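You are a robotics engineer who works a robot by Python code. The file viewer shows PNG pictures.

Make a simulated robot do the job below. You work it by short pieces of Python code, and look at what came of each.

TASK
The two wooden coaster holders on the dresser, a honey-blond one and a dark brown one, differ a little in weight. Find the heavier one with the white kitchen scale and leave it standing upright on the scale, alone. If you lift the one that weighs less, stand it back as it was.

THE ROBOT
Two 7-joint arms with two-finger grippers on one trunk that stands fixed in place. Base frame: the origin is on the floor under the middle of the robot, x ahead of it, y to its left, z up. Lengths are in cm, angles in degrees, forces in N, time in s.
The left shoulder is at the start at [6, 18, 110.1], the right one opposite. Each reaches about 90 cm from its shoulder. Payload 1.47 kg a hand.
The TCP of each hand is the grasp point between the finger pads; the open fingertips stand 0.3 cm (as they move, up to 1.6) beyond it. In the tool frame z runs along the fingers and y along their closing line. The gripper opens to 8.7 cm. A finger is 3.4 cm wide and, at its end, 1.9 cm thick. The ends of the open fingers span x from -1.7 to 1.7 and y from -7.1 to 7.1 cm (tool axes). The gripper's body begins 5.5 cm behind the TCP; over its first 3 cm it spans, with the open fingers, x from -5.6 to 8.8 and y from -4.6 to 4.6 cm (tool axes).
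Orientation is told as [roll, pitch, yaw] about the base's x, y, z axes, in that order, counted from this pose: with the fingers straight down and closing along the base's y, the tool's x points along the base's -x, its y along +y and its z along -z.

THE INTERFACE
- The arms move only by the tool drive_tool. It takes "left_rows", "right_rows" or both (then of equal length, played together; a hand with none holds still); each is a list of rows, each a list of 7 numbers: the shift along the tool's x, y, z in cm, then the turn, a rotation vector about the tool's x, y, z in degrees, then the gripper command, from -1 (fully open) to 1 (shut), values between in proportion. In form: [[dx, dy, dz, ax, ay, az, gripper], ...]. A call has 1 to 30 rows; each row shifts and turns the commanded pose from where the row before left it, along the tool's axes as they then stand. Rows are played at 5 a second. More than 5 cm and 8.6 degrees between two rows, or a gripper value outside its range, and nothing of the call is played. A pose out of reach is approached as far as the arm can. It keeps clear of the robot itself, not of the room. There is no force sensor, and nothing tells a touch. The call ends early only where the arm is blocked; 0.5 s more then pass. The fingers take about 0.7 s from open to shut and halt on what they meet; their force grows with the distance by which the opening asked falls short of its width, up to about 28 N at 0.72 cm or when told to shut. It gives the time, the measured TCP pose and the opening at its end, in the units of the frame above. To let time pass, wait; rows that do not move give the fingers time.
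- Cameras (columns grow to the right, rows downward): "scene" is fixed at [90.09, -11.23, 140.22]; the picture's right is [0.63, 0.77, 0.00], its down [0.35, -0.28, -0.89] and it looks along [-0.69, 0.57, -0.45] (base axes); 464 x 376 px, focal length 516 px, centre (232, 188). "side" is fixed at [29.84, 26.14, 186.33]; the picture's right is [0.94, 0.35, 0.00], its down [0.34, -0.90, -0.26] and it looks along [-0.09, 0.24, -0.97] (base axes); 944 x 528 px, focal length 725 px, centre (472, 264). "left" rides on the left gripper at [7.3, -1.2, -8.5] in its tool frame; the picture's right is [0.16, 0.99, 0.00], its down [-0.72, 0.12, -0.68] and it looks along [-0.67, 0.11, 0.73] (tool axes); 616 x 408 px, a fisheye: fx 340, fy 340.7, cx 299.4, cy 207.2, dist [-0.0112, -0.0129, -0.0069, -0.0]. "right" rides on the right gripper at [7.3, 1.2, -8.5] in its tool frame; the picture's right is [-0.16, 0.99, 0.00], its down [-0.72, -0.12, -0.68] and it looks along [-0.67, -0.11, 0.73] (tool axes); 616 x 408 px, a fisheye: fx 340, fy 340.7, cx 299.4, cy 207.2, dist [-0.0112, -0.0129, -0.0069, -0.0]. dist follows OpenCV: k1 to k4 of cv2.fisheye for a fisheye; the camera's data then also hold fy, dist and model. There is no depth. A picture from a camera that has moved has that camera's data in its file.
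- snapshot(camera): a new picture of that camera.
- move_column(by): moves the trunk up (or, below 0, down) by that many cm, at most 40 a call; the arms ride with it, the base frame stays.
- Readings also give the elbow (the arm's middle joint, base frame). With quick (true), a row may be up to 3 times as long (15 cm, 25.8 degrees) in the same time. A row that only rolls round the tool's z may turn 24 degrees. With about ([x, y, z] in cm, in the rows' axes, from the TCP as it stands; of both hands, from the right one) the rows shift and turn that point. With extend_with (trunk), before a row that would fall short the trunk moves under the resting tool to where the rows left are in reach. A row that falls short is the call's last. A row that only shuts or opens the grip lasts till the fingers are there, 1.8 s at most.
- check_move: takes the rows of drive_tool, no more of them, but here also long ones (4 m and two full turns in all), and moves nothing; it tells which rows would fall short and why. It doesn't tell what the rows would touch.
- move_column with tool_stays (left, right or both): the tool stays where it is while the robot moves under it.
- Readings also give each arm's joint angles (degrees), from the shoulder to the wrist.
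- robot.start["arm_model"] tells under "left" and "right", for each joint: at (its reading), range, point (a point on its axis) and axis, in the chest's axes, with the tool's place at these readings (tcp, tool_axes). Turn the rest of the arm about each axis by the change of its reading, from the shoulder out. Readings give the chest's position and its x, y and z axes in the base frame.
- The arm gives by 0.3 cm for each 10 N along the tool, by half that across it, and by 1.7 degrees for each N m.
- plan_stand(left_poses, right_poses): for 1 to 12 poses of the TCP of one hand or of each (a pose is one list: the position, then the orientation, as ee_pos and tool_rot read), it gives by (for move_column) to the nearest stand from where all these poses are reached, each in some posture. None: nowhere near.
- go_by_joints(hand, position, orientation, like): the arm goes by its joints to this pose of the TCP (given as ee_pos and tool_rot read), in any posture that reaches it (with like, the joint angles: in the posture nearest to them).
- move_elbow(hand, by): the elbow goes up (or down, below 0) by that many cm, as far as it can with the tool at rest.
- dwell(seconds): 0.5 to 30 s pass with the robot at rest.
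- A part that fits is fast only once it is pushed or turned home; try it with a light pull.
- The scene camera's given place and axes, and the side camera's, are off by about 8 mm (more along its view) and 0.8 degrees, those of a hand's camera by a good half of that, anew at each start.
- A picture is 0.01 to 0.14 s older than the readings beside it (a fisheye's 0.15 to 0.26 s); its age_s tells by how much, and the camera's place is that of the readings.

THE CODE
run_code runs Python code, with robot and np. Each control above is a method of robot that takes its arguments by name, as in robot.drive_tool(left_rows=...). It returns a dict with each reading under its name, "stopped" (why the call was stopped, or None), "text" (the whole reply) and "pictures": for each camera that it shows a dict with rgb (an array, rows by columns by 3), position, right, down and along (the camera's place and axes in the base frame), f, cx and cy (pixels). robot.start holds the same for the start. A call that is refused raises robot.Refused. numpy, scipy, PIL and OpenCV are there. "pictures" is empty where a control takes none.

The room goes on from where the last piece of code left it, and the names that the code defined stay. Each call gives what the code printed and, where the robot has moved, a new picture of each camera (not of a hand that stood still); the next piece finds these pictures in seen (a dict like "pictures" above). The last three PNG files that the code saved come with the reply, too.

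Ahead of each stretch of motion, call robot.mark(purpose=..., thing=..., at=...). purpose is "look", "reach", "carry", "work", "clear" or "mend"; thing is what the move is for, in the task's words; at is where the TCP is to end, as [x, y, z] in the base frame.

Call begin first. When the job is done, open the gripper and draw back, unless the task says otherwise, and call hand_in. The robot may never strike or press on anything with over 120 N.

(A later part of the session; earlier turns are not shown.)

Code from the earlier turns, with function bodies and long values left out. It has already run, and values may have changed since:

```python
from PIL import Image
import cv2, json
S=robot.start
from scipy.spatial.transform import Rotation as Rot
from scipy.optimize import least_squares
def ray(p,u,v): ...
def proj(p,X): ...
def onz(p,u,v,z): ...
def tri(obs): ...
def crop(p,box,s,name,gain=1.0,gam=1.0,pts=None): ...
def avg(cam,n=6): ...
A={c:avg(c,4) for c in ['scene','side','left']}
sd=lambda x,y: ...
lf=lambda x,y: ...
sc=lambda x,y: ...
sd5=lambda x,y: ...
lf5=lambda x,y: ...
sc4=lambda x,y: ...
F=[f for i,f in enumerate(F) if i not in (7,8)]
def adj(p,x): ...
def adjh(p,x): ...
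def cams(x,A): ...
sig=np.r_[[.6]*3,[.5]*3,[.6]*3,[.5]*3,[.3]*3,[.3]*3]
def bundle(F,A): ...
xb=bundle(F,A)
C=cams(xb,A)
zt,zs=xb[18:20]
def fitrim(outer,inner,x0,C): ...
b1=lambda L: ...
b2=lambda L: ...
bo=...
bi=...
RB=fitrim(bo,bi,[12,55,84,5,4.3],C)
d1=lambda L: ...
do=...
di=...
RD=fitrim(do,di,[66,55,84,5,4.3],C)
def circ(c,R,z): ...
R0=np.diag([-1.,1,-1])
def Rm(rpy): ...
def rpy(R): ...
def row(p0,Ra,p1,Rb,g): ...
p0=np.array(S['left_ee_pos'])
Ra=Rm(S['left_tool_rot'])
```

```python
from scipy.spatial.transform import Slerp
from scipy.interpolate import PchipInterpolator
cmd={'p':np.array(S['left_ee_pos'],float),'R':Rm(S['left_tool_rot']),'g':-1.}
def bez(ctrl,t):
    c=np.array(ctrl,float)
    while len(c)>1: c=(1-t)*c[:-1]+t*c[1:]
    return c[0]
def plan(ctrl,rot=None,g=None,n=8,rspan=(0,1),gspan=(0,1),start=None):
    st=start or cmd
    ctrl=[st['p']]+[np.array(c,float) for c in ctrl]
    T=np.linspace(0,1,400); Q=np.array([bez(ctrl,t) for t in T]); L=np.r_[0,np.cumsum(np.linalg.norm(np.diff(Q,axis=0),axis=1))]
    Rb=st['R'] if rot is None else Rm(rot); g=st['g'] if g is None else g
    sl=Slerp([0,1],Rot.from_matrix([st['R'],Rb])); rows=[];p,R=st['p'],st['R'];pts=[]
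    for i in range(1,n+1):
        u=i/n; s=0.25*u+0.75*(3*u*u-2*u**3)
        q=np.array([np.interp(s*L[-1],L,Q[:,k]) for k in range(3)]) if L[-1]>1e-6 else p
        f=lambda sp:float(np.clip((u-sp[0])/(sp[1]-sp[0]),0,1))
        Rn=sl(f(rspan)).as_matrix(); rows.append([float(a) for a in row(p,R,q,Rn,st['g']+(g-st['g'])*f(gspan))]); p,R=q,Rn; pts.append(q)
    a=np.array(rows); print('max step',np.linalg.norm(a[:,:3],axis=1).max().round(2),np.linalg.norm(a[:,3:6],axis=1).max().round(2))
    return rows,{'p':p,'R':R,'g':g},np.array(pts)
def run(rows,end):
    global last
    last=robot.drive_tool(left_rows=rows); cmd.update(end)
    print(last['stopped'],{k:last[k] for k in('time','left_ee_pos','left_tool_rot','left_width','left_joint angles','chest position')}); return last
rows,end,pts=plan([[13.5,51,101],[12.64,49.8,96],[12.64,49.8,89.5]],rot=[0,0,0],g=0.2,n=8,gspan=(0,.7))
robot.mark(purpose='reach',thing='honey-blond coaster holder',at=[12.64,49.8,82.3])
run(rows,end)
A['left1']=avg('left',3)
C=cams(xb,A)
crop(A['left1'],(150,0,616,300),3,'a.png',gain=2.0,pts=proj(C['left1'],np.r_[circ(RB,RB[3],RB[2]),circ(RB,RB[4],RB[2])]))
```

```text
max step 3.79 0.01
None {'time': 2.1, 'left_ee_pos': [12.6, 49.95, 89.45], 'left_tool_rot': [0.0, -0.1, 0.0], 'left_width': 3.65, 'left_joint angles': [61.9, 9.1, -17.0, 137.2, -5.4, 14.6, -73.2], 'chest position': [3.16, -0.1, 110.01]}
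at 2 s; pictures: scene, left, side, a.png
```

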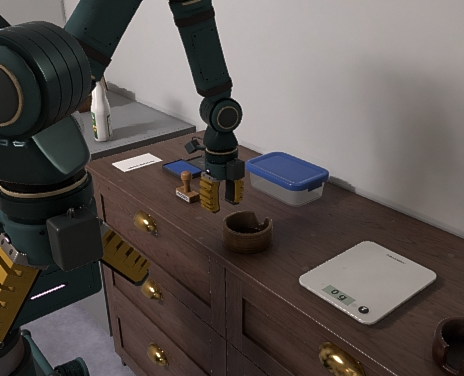

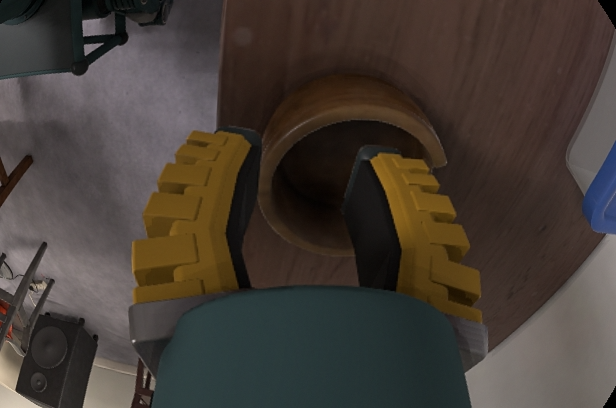

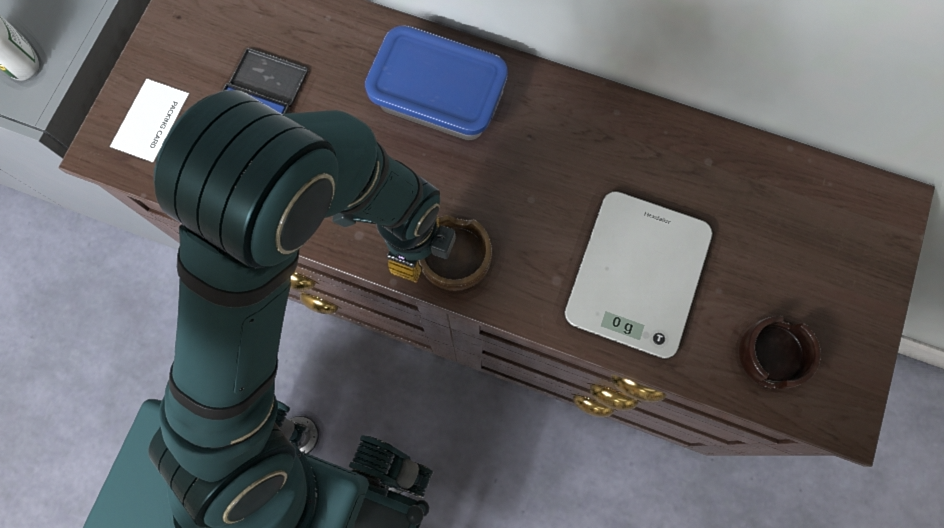

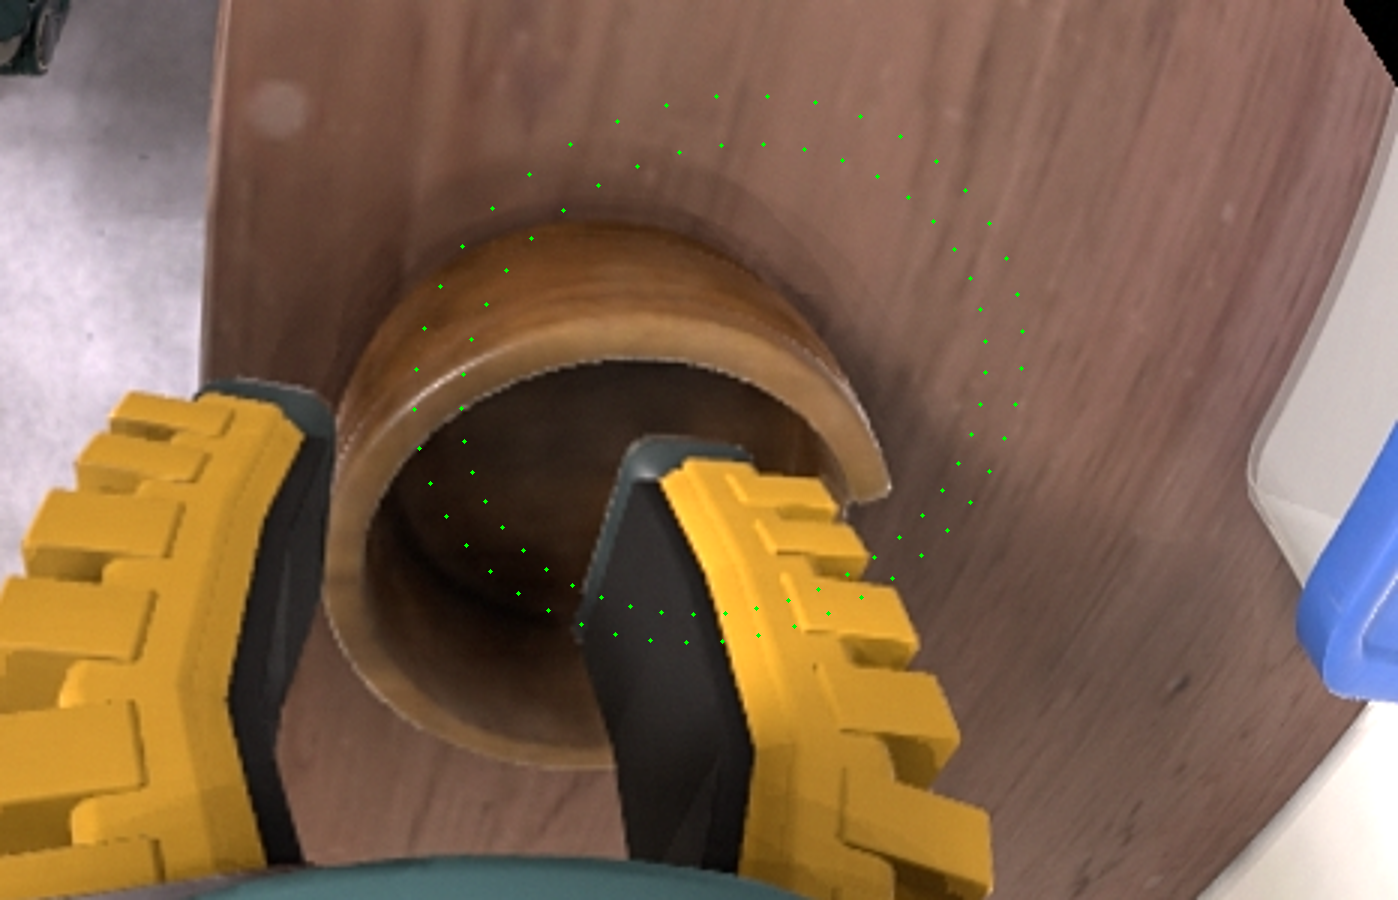

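```python
A['side1']=avg('side',4);A['scene1']=avg('scene',4)
d=np.abs(A['side1']['rgb'].astype(int)-A['side']['rgb']).clip(0,60)*4
Image.fromarray(d.astype(np.uint8)).save('c.png')
crop(A['scene1'],(215,200,285,260),14,'a.png',gain=2.0)
crop(A['side1'],(410,205,510,305),10,'b.png',gain=2.0)
```

```text
at 2 s; pictures: c.png, a.png, b.png
```

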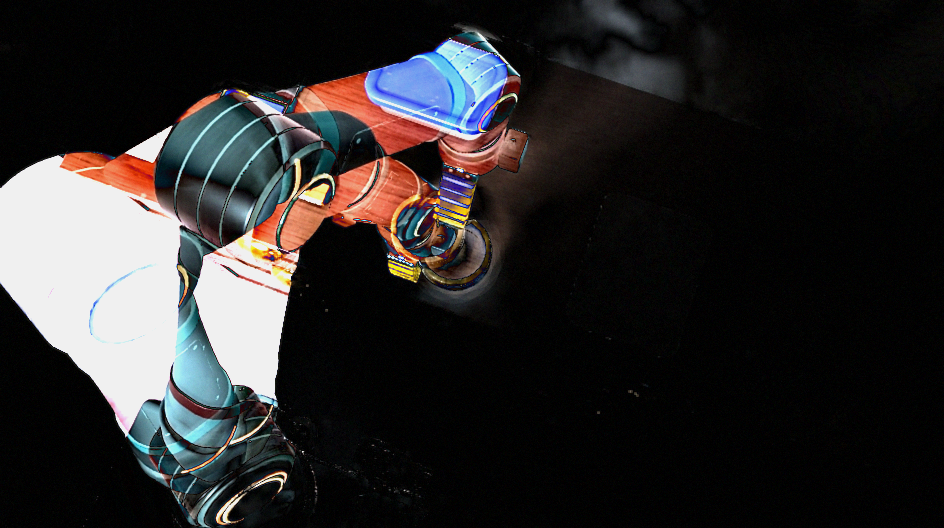

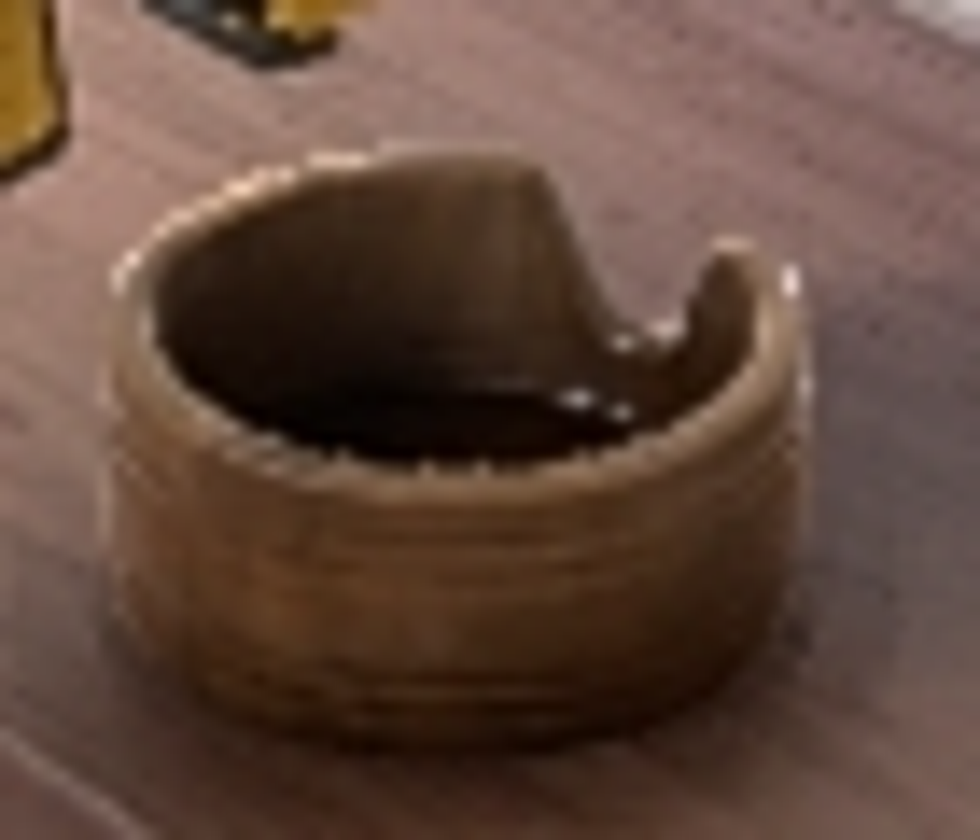

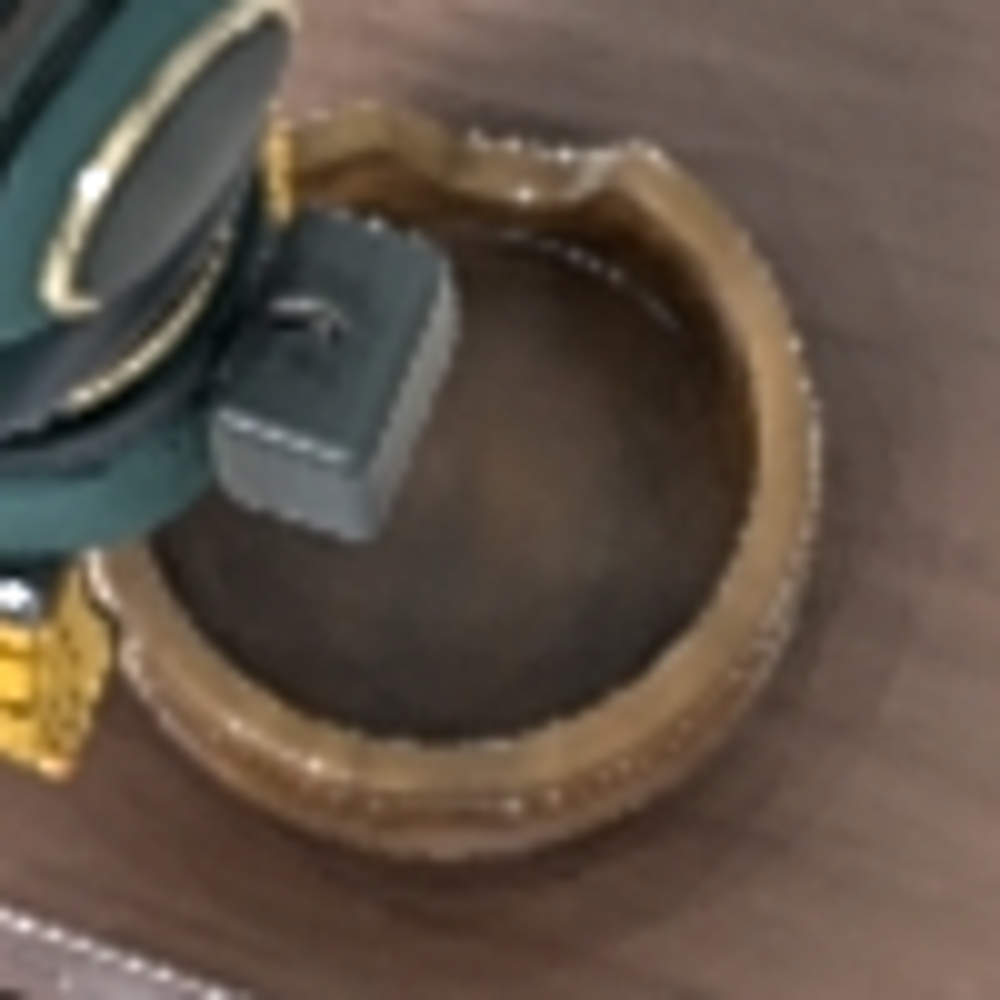

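```python
l1=lambda x,y:('left1',150+x/3,y/3)
F[6][1].append(l1(277,109))
F.append(('x',[l1(889,490),('side1',410+37.5,205+10.3),('scene1',215+525/14,200+150/14)]))
print(tri([(A[c],u,v) for c,u,v in F[-1][1]]))
F.pop()
xb=bundle(F,A); C=cams(xb,A); zt,zs=xb[18:20]
s1=lambda L:[('side1',410+x/10,205+y/10) for x,y in L]; s2=lambda L:[('scene1',215+x/14,200+y/14) for x,y in L]
ho=[l1(*q) for q in[(332,520),(370,440),(450,368),(550,322),(650,313),(750,335),(840,400),(885,470),(328,600),(380,700),(470,755),(580,770)]]
hi=[l1(*q) for q in[(365,560),(400,460),(480,395),(560,365),(650,358),(750,383),(820,440),(390,660),(450,715),(560,742)]]
bo=ho+s1([(670,160),(760,260),(815,420),(790,600),(680,740),(520,805),(350,795),(200,715),(110,590)])+s2([(112,300),(170,215),(300,160),(450,145),(800,300),(760,410),(620,485),(460,502),(300,485),(160,410)])
bi=hi+s1([(620,185),(720,290),(757,430),(730,570),(620,690),(470,742),(300,715),(190,620)])+s2([(155,310),(230,215),(755,320),(700,410),(480,470),(300,450)])
RB0=RB.copy()
RB=fitrim(bo,bi,[17,53,84,5,4.3],C)
print('hand only at that z'); 
def fit2(o,i,z,x0,C):
    def res(x): return [np.hypot(*(onz(C[c],u,v,z)[:2]-x[:2]))-R for pts,R in((o,x[2]),(i,x[3])) for c,u,v in pts]
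    s=least_squares(res,x0); print(z,s.x.round(2),np.sqrt(np.mean(s.fun**2)).round(3)); return s.x
for z in (RB[2]-.4,RB[2],RB[2]+.4): fit2(ho,hi,z,[17,53,5,4],C)
print('shift',RB[:2]-RB0[:2],np.linalg.norm(RB[:2]-RB0[:2]))
crop(A['left1'],(150,0,616,300),3,'a.png',gain=2.0,pts=proj(C['left1'],np.r_[circ(RB,RB[3],RB[2]),circ(RB,RB[4],RB[2]),[[12.6+a,49.95+b,89.45-1.3] for a in(-1.7,1.7) for b in(-1.82,1.82)]]))
```

```text
(array([13.85, 57.88, 83.26]), [0.5, 0.2, 0.44])
rms 0.44986707580891133 zt,zs [78.83617595 80.7640808 ] [0.39058997 0.37212907]
[ 0.45  0.04 -0.46  0.03  0.48 -0.32  0.09  0.3  -0.23 -0.06 -0.29  0.1
 -0.06  0.01 -0.22  0.14  0.23  0.44]
rim [17.19 53.68 83.14  5.62  4.8 ] rms 0.199
hand only at that z
82.74189608902253 [17.48 54.08  5.87  5.05] 0.066
83.14189608902254 [17.16 53.94  5.72  4.92] 0.064
83.54189608902254 [16.83 53.8   5.57  4.79] 0.063
shift [ 4.54335848 -1.13241142] 4.682356447565472
at 2 s; pictures: a.png
```

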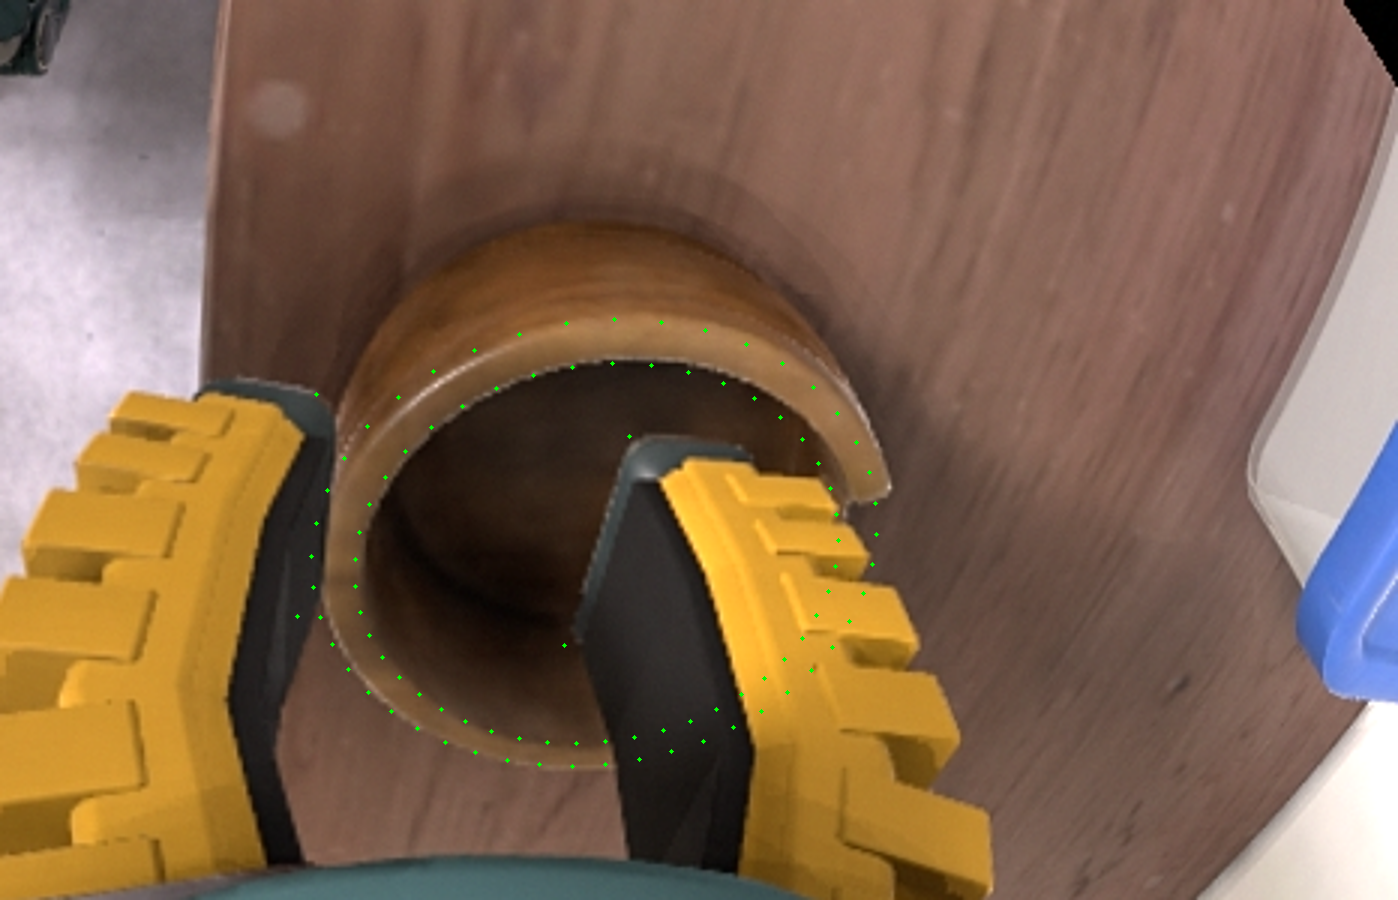

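```python
fit2([q for q in bo if q[0]=='side1'],[q for q in bi if q[0]=='side1'],83.7,[17,53,5,4],C)
fit2([q for q in bo if q[0]=='scene1'],[q for q in bi if q[0]=='scene1'],83.7,[17,53,5,4],C)
def bundle2(F,A,rims):
    X0=[tri([(A[c],u,v) for c,u,v in o])[0] for k,o in F]; n=len(F)*3
    hands=[k for k in A if k.startswith('left')]
    x0=np.r_[np.zeros(18),79,81,np.ravel(X0),np.ravel([r[2] for r in rims]),np.zeros(6*len(hands))]
    m=20+n+5*len(rims)
    def CC(x):
        C=cams(x,A)
        for h,e in zip(hands,x[m:].reshape(-1,6)): C[h]=adj(C[h],e)
        return C
    def res(x):
        C=CC(x); r=list(x[:18]/sig)+list(x[m:]/0.1)
        for (k,o),X in zip(F,x[20:20+n].reshape(-1,3)):
            if k in 'ts': r.append((X[2]-x[18 if k=='t' else 19])/0.01)
            for c,u,v in o: r+=list((proj(C[c],X)[0]-[u,v])/0.6)
        for (o,i,_),y in zip(rims,x[20+n:m].reshape(-1,5)):
            for pts,R in((o,y[3]),(i,y[4])):
                for c,u,v in pts: r.append((np.hypot(*(onz(C[c],u,v,y[2])[:2]-y[:2]))-R)/0.1)
        return np.array(r)
    s=least_squares(res,x0); sd_=np.sqrt(np.diag(np.linalg.inv(s.jac.T@s.jac)))
    print('rms',np.sqrt(np.mean(s.fun**2)).round(2),'zt,zs',s.x[18:20].round(2),sd_[18:20].round(2)); print(s.x[:18].round(2))
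    Y=s.x[20+n:m].reshape(-1,5); print(Y.round(2),sd_[20+n:m].round(2)); print('T',s.x[20:20+n].reshape(-1,3)[7].round(2))
    return s.x,CC(s.x),Y
xb,C,Y=bundle2(F,A,[(bo,bi,RB),(do,di,RD)]); zt,zs=xb[18:20]; RB,RD=Y
```

```text
83.7 [17.62 53.18  5.48  4.59] 0.071
83.7 [17.91 53.11  5.45  4.65] 0.069
rms 0.81 zt,zs [79.18 80.97] [0.35 0.34]
[ 0.12  0.01 -0.52  0.27  0.34 -0.22 -0.69  1.   -0.06 -0.38 -0.6   0.1
 -0.27  0.17 -0.04  0.28  0.33  0.6 ]
[[17.22 53.48 83.45  5.53  4.71]
 [66.62 56.01 83.67  5.18  4.27]] [0.28 0.3  0.32 0.03 0.03 0.35 0.36 0.34 0.04 0.04]
T [49.85 51.92 80.97]
at 2 s; pictures: none, as the robot has not moved
```

```python
r=robot.snapshot(camera='left'); print(r['text']); p=r['pictures']['left']; print({a:b for a,b in p.items() if a!='rgb'}); print({a:b for a,b in A['left1'].items() if a!='rgb'})
d=np.abs(p['rgb'].astype(int)-A['left1']['rgb']).clip(0,40)*6
Image.fromarray(d.astype(np.uint8)).save('c.png')
crop(p,(150,0,616,300),3,'a.png',gain=2.0)
```

```text
taken
{'position': array([ 5.15, 48.73, 97.95]), 'right': array([-0.1577,  0.9875, -0.0018]), 'down': array([0.7238, 0.1169, 0.6801]), 'along': array([ 0.6717,  0.106 , -0.7331]), 'f': 340.0, 'cx': 299.4, 'cy': 207.2, 'fy': 340.7, 'dist': array([-0.0112, -0.0129, -0.0069, -0.    ]), 'model': 'fisheye', 'age_s': 0.233}
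{'position': array([ 5.15, 48.73, 97.95]), 'right': array([-0.1577,  0.9875, -0.0018]), 'down': array([0.7238, 0.1169, 0.6801]), 'along': array([ 0.6717,  0.106 , -0.7331]), 'f': 340.0, 'cx': 299.4, 'cy': 207.2, 'fy': 340.7, 'dist': array([-0.0112, -0.0129, -0.0069, -0.    ]), 'model': 'fisheye', 'age_s': 0.233}
at 2 s; pictures: c.png, a.png
```

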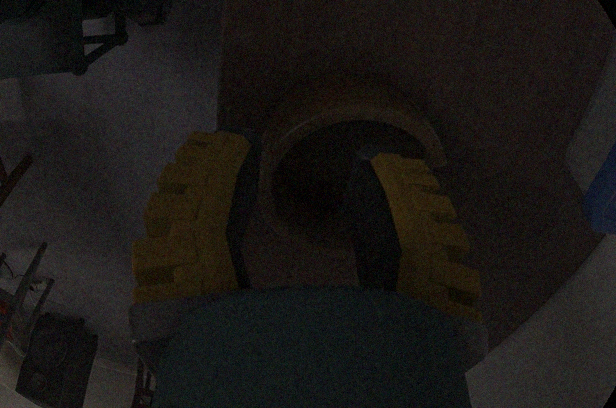

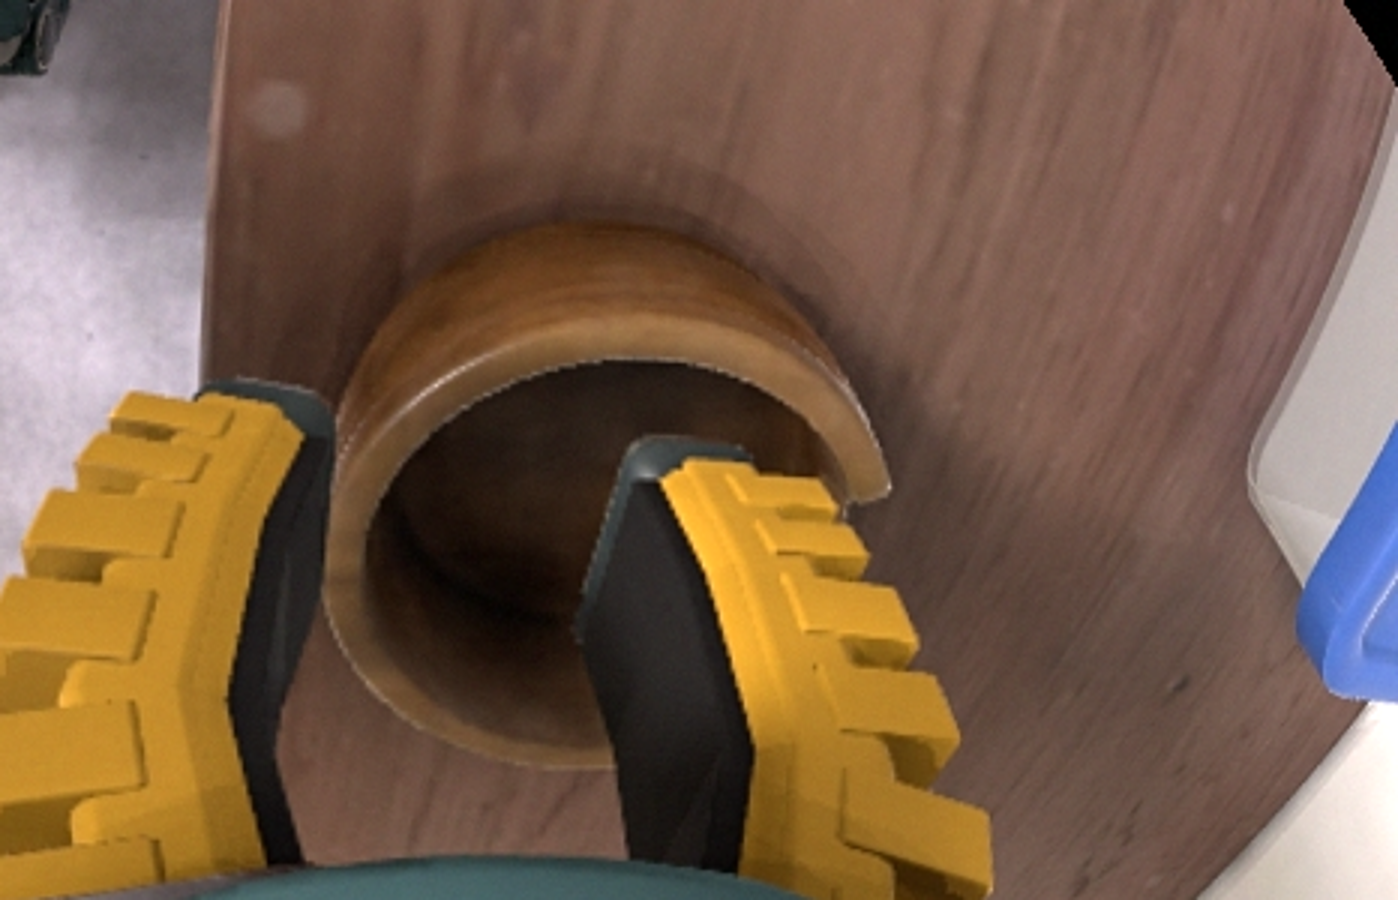

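```python
xa=bundle(F[:6]+[('t',F[6][1][:2])]+F[7:],A); Ca=cams(xa,A)
def ortho(p,z,xr,yr,s=20,gain=2.2):
    xs=np.arange(xr[0],xr[1],1/s); ys=np.arange(yr[1],yr[0],-1/s); X,Yy=np.meshgrid(xs,ys)
    uv=proj(p,np.c_[X.ravel(),Yy.ravel(),np.full(X.size,z)]).astype(np.float32)-0.5
    im=cv2.remap(p['rgb'],uv[:,0].reshape(X.shape),uv[:,1].reshape(X.shape),cv2.INTER_CUBIC)
    im=np.clip(im.astype(float)*gain,0,255).astype(np.uint8)
    for x in range(int(np.ceil(xr[0]/5))*5,int(xr[1]),5):
        for y in range(int(np.ceil(yr[0]/5))*5,int(yr[1]),5): cv2.drawMarker(im,(int((x-xr[0])*s),int((yr[1]-y)*s)),(0,255,0),cv2.MARKER_CROSS,6)
    return im
Image.fromarray(np.hstack([ortho(Ca[c],xa[18],(5,36),(41,78),16) for c in('left1','left','side')])).save('a.png')
Image.fromarray(np.hstack([ortho(Ca[c],83.7,(8,26),(44,62),28) for c in('left1','side1','scene1')])).save('b.png')
print(onz(Ca['left1'],*l1(277,109)[1:],xa[18]))
```

```text
rms 0.44724669221507973 zt,zs [78.92351734 80.84003711] [0.45688759 0.43079972]
[ 0.49  0.09 -0.45  0.03  0.48 -0.25  0.09  0.29 -0.25 -0.1  -0.32  0.17
 -0.07  0.   -0.24  0.09  0.14  0.38]
[10.0871821  46.26467611 78.92351734]
at 2 s; pictures: a.png, b.png
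```

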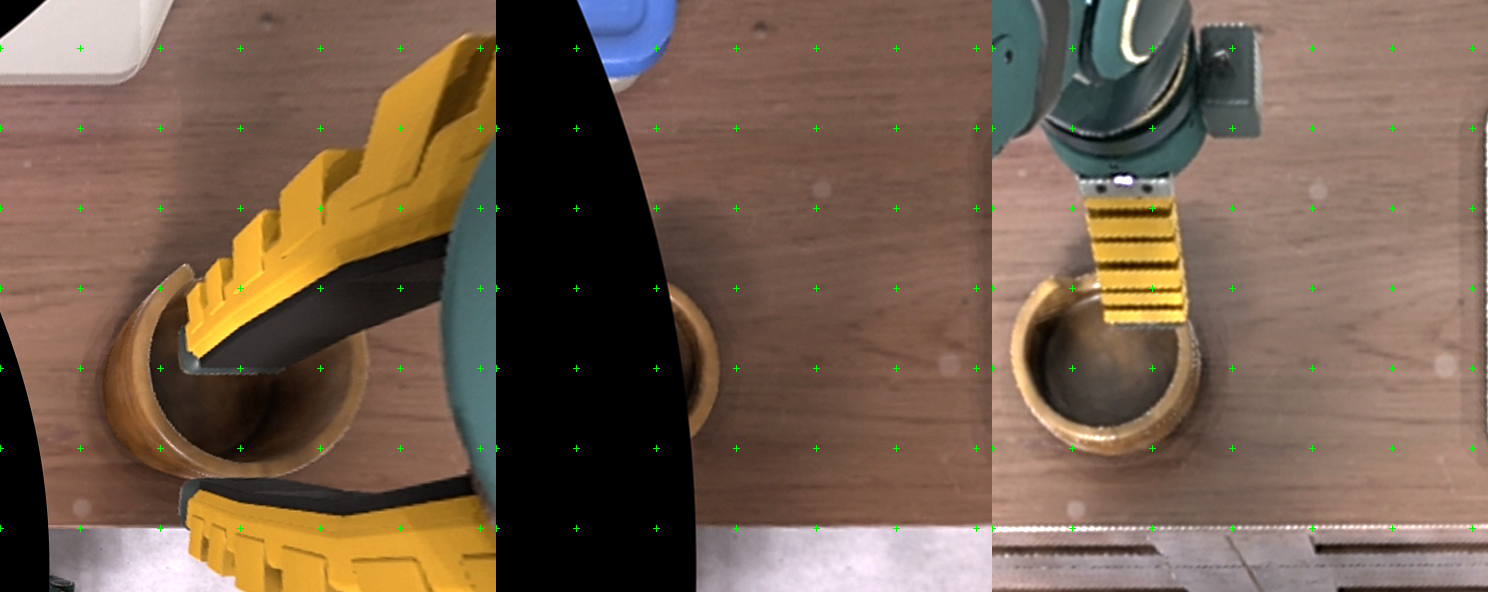

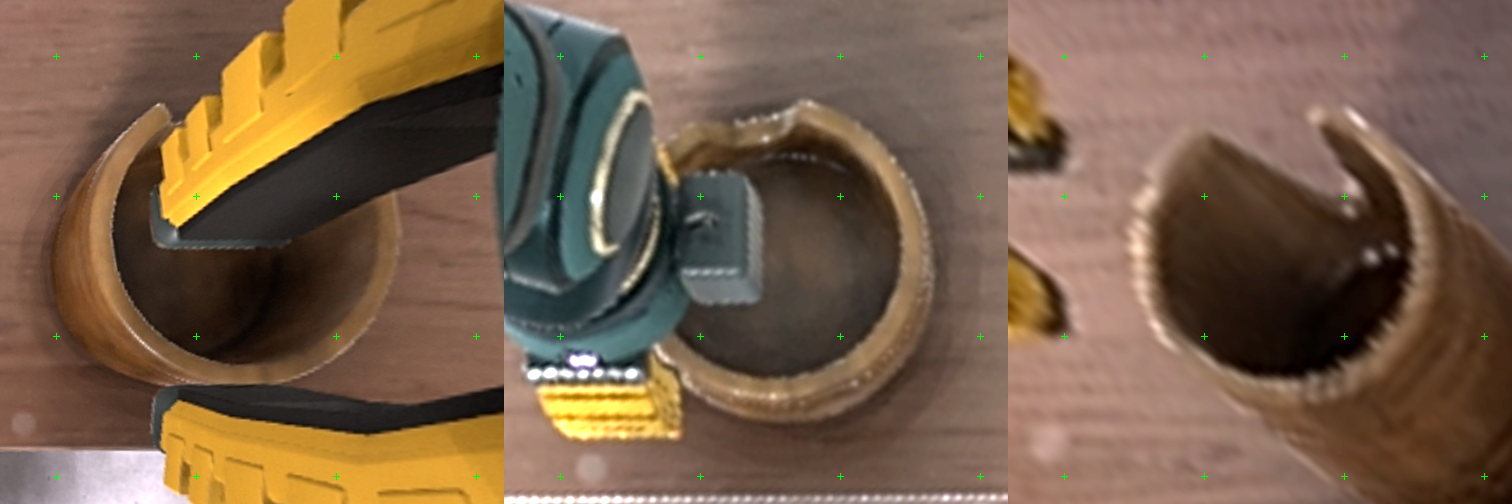

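```python
r=robot.dwell(seconds=0.6); print(r['text'])
A['left2']=avg('left',2);A['side2']=avg('side',2);A['scene2']=avg('scene',2)
Ca=cams(xa,A)
Image.fromarray(np.hstack([ortho(Ca[c],83.7,(8,26),(44,62),28) for c in('left2','side2','scene2')])).save('b.png')
crop(A['left2'],(150,0,616,300),3,'a.png',gain=2.0)
```

```text
time: 3.0
left_ee_pos: [12.63, 49.89, 89.52]
left_tool_rot: [-0.1, -0.1, 0.0]
left_width: 3.65
left_joint angles: [62.0, 9.2, -16.9, 137.2, -5.3, 14.5, -73.4]
left_elbow: [9.41, 38.17, 140.1]
right_ee_pos: [52.97, 0.88, 111.68]
right_tool_rot: [0.0, 0.0, 0.0]
right_width: 8.71
right_joint angles: [-30.5, 33.0, -3.6, 90.5, -17.2, 66.9, 35.5]
right_elbow: [25.91, -16.92, 140.63]
trunk travel left (down, up): [-10.0, 13.0]
chest position: [3.17, -0.08, 110.0]
chest axes: [[1.0, 0.0, 0.0], [0.0, 1.0, 0.0], [0.0, 0.0, 1.0]]
at 3 s; pictures: scene, side, b.png, a.png
```

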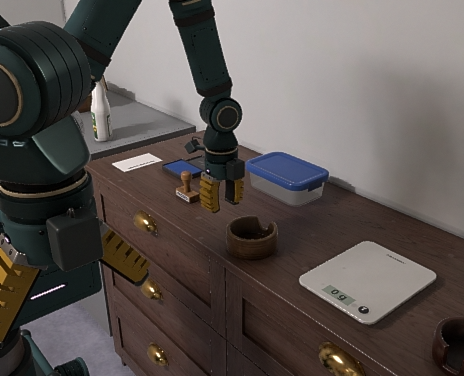

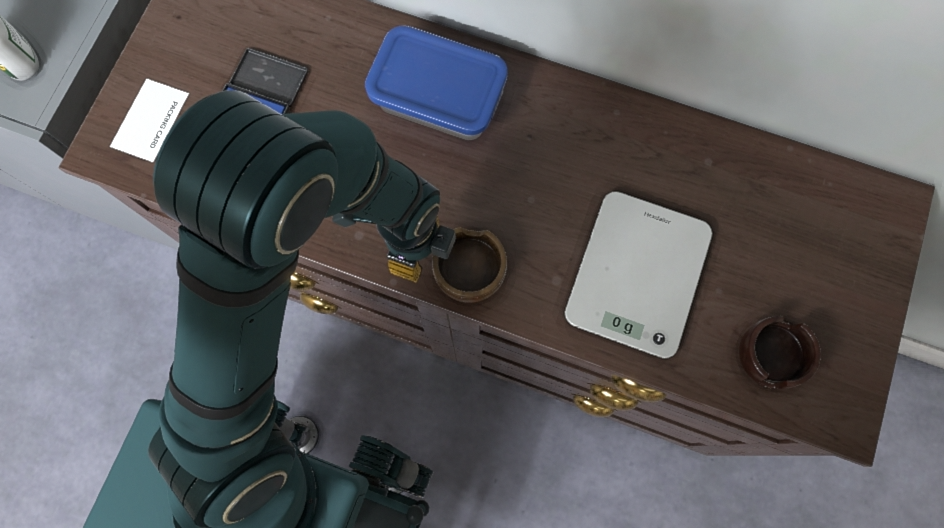

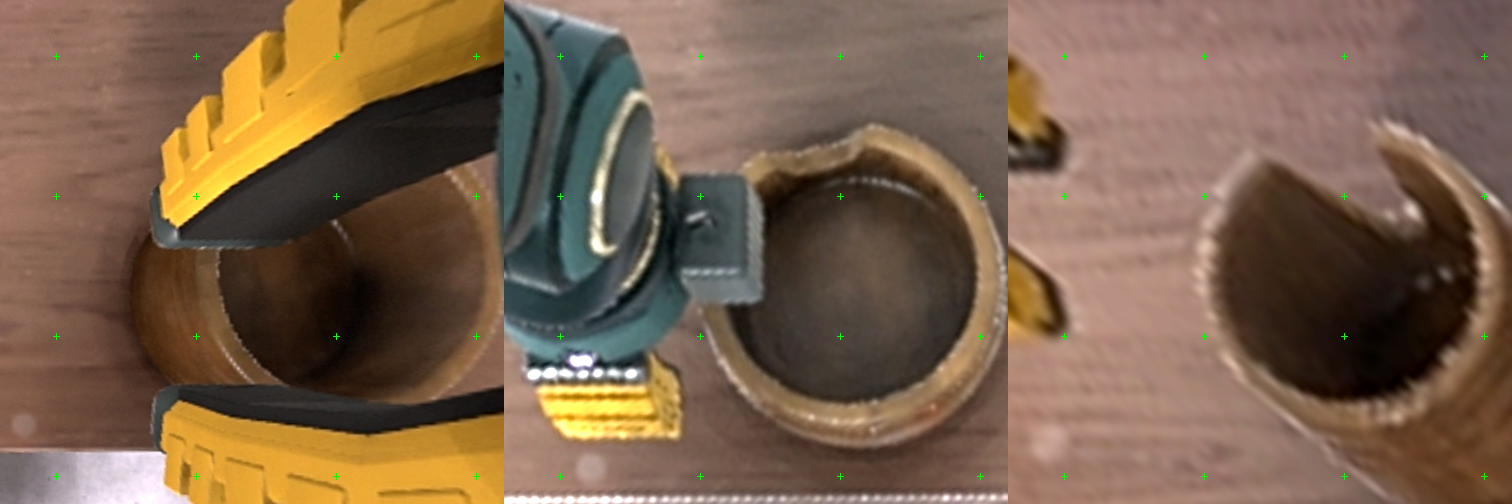

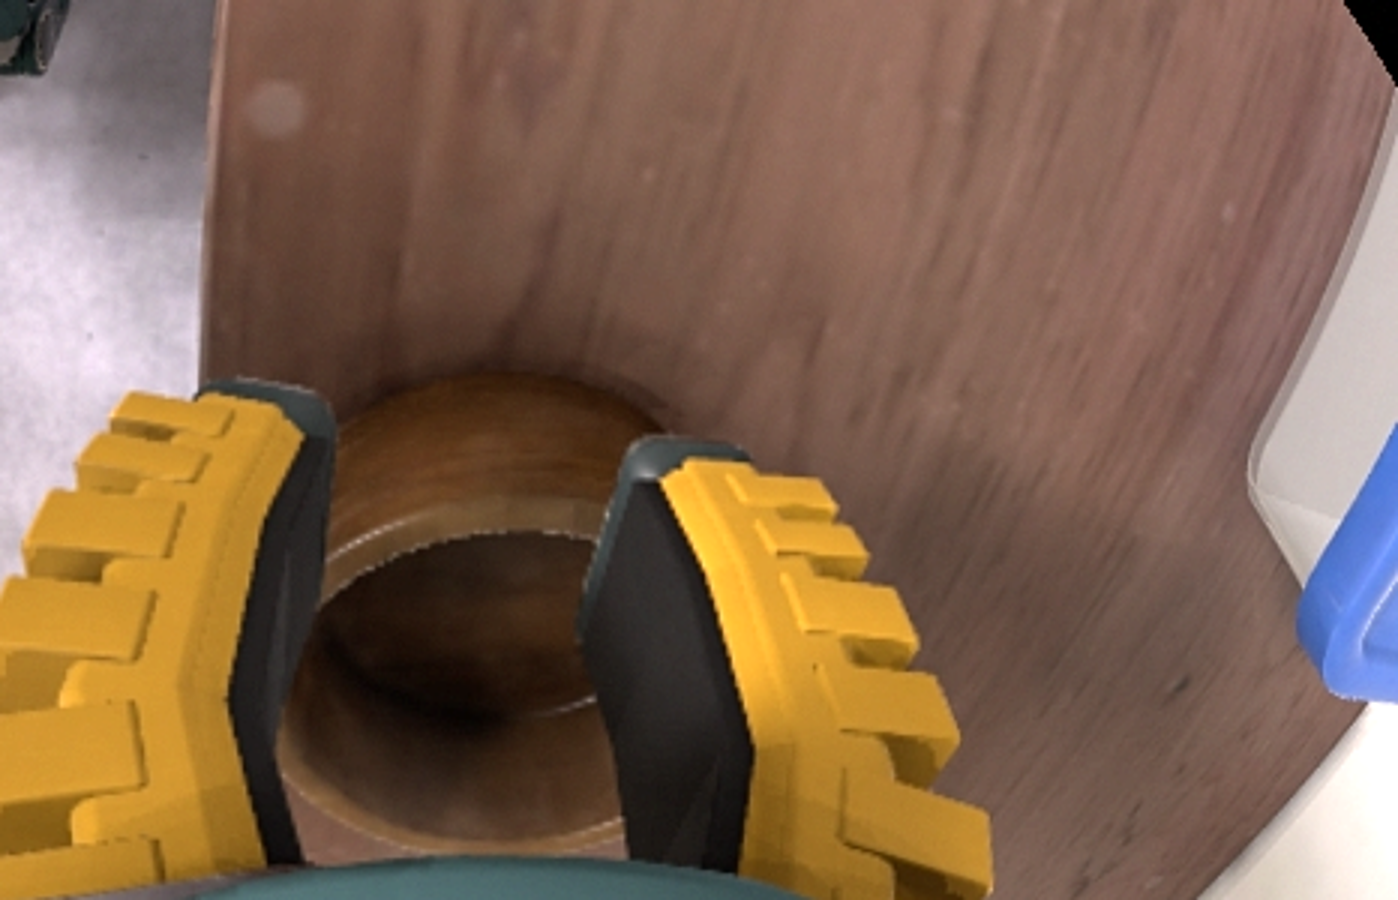

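```python
r=robot.dwell(seconds=1.0); print(r['time'],r['left_ee_pos'])
A['left3']=avg('left',2);A['side3']=avg('side',2);A['scene3']=avg('scene',2)
Ca=cams(xa,A)
Image.fromarray(np.vstack([np.hstack([ortho(Ca[c+k],83.7,(12,30),(44,60),28) for c in('left','side','scene')]) for k in '23'])).save('b.png')
crop(A['side3'],(420,215,520,315),10,'a.png',gain=2.0)
crop(A['scene3'],(218,205,288,265),14,'c.png',gain=2.0)
```

```text
4.0 [12.63, 49.89, 89.52]
at 4 s; pictures: scene, side, b.png, a.png, c.png
```

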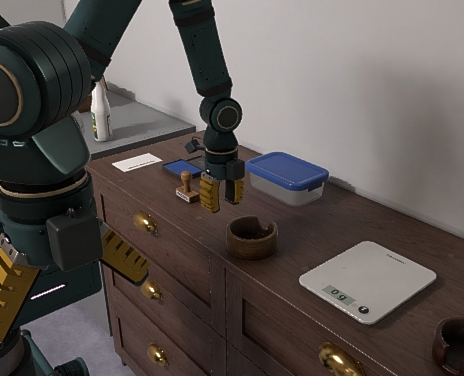

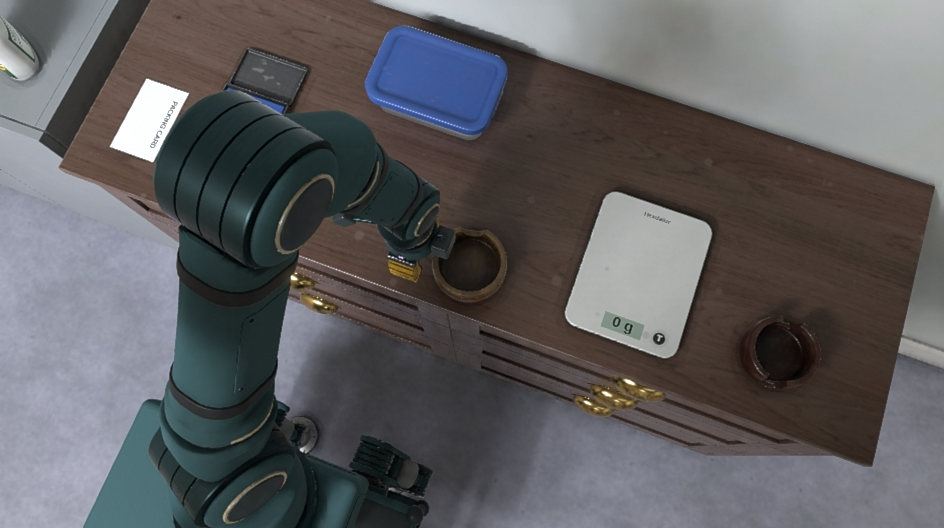

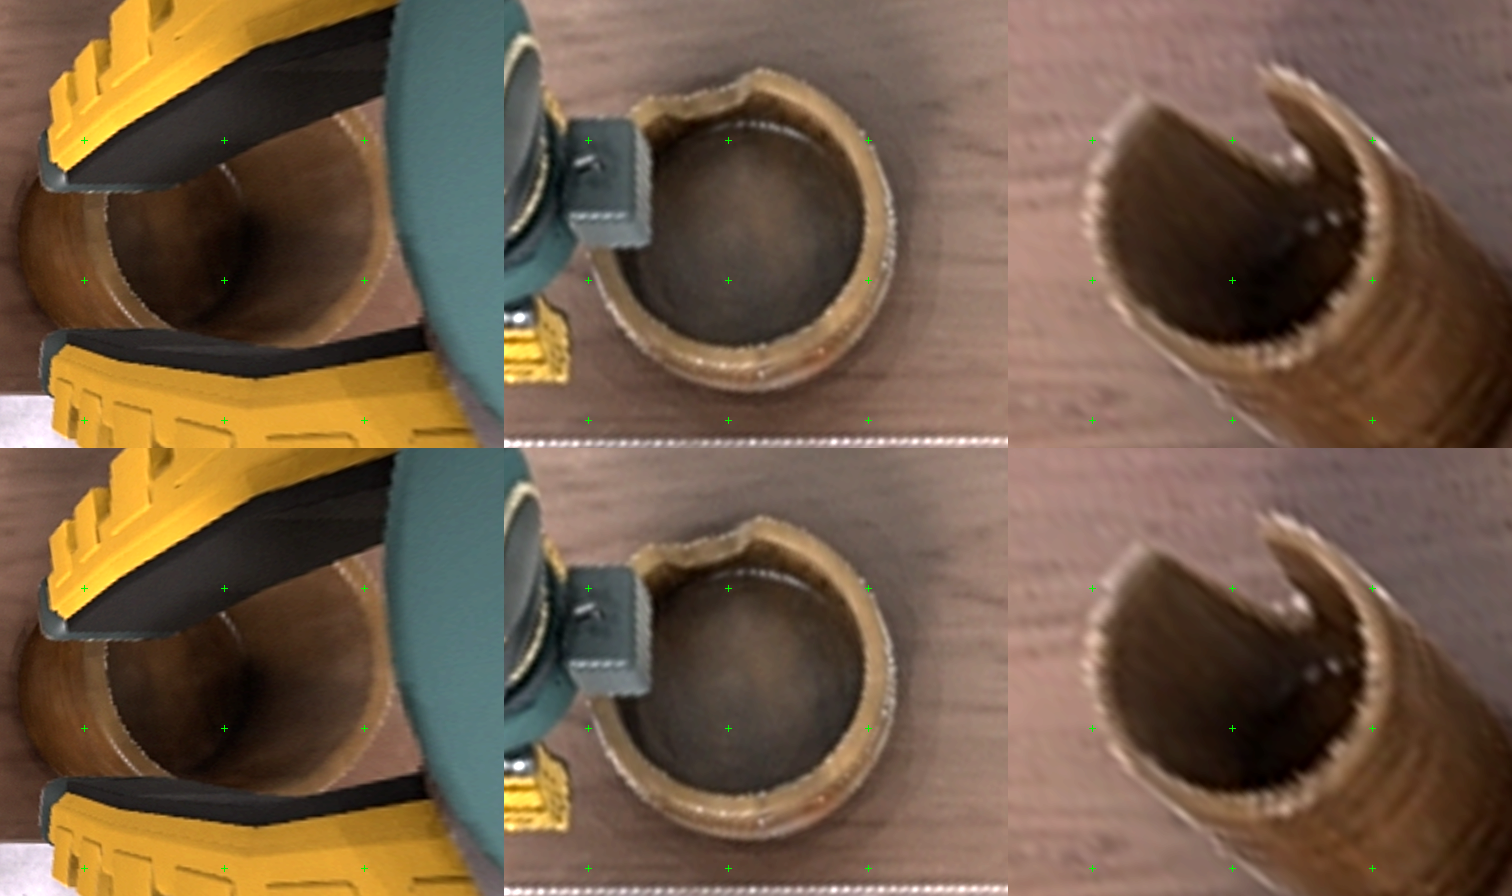

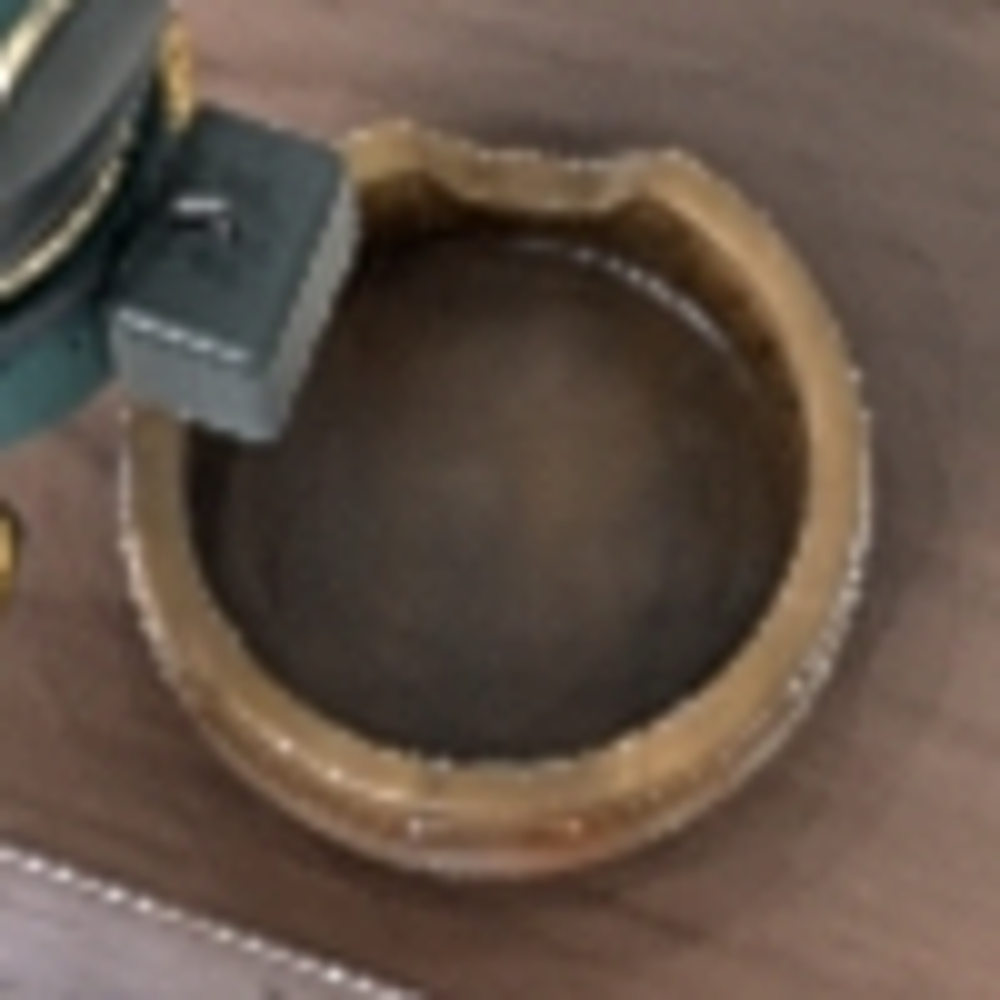

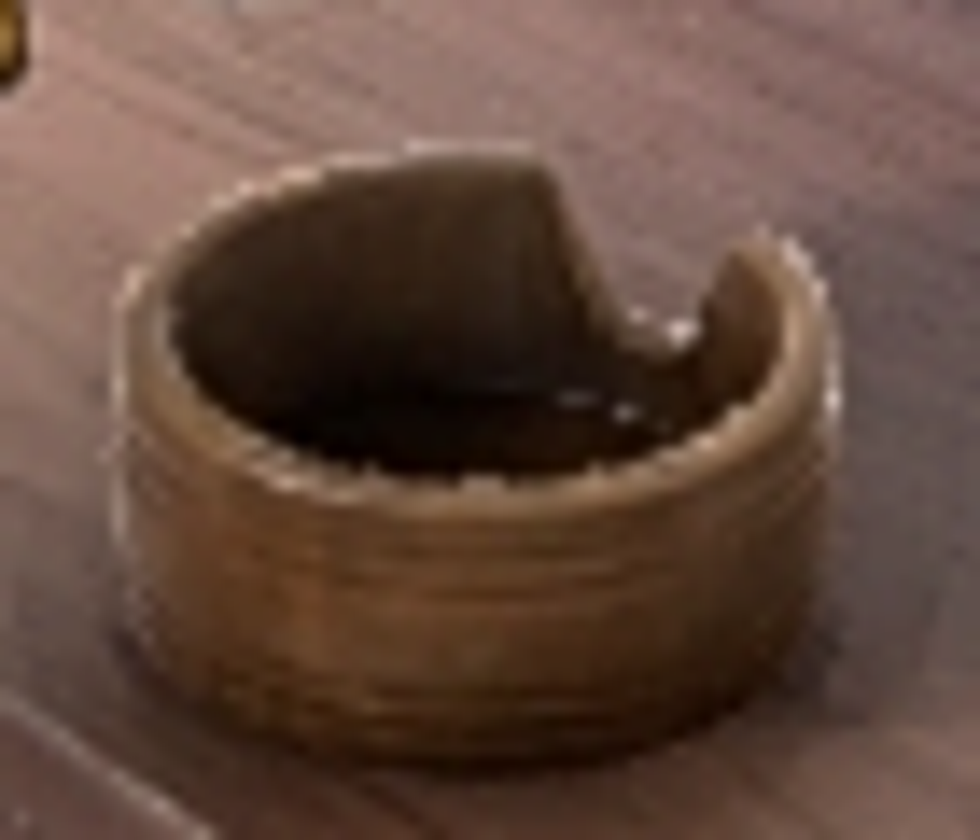

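```python
s1=lambda L:[('side3',420+x/10,215+y/10) for x,y in L]; s2=lambda L:[('scene3',218+x/14,205+y/14) for x,y in L]; l3=lambda x,y:('left3',150+x/3,y/3)
bo=[l3(*q) for q in[(340,545),(420,508),(510,495),(590,503),(300,795),(380,838),(480,854),(580,847)]]+s1([(690,165),(790,260),(858,400),(862,540),(800,690),(690,780),(500,828),(330,795),(190,680),(125,520)])+s2([(120,310),(175,230),(300,168),(450,147),(832,320),(790,420),(650,497),(480,520),(300,500),(165,420)])
bi=[l3(*q) for q in[(330,597),(400,552),(500,531),(590,540),(330,785),(400,818),(490,832),(580,826)]]+s1([(650,195),(760,300),(808,450),(785,580),(690,700),(500,765),(330,735),(220,610),(185,480)])+s2([(165,325),(240,228),(785,325),(730,420),(490,484),(300,462)])
F[6]=('t',F[6][1][:2]+[l3(275,108)])
F.append(('t',[l3(1180,684),lf(807,223)]))
Au={k:A[k] for k in('scene','side','left','scene3','side3','left3')}
xb,C,Y=bundle2(F,Au,[(bo,bi,[20.4,52.3,83.7,5.4,4.6]),(do,di,RD)]); zt,zs=xb[18:20]; RB,RD=Y
crop(A['left3'],(150,0,616,300),3,'a.png',gain=2.0,pts=proj(C['left3'],np.r_[circ(RB,RB[3],RB[2]),circ(RB,RB[4],RB[2]),[[12.63+a,49.89+b,89.52-1.3] for a in(-1.7,1.7) for b in(-1.82,1.82)]]))
```

```text
rms 0.62 zt,zs [79.21 81.12] [0.35 0.34]
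[ 0.13  0.24 -0.4  -0.01  0.44 -0.29 -0.03  0.71 -0.18 -0.37 -0.4   0.16
 -0.23  0.05 -0.15 -0.04 -0.01  0.32]
[[20.37 52.   83.96  5.42  4.58]
 [66.74 55.67 83.79  5.16  4.25]] [0.28 0.3  0.32 0.03 0.03 0.34 0.35 0.34 0.04 0.04]
T [50.05 51.6  81.12]
at 4 s; pictures: a.png
```

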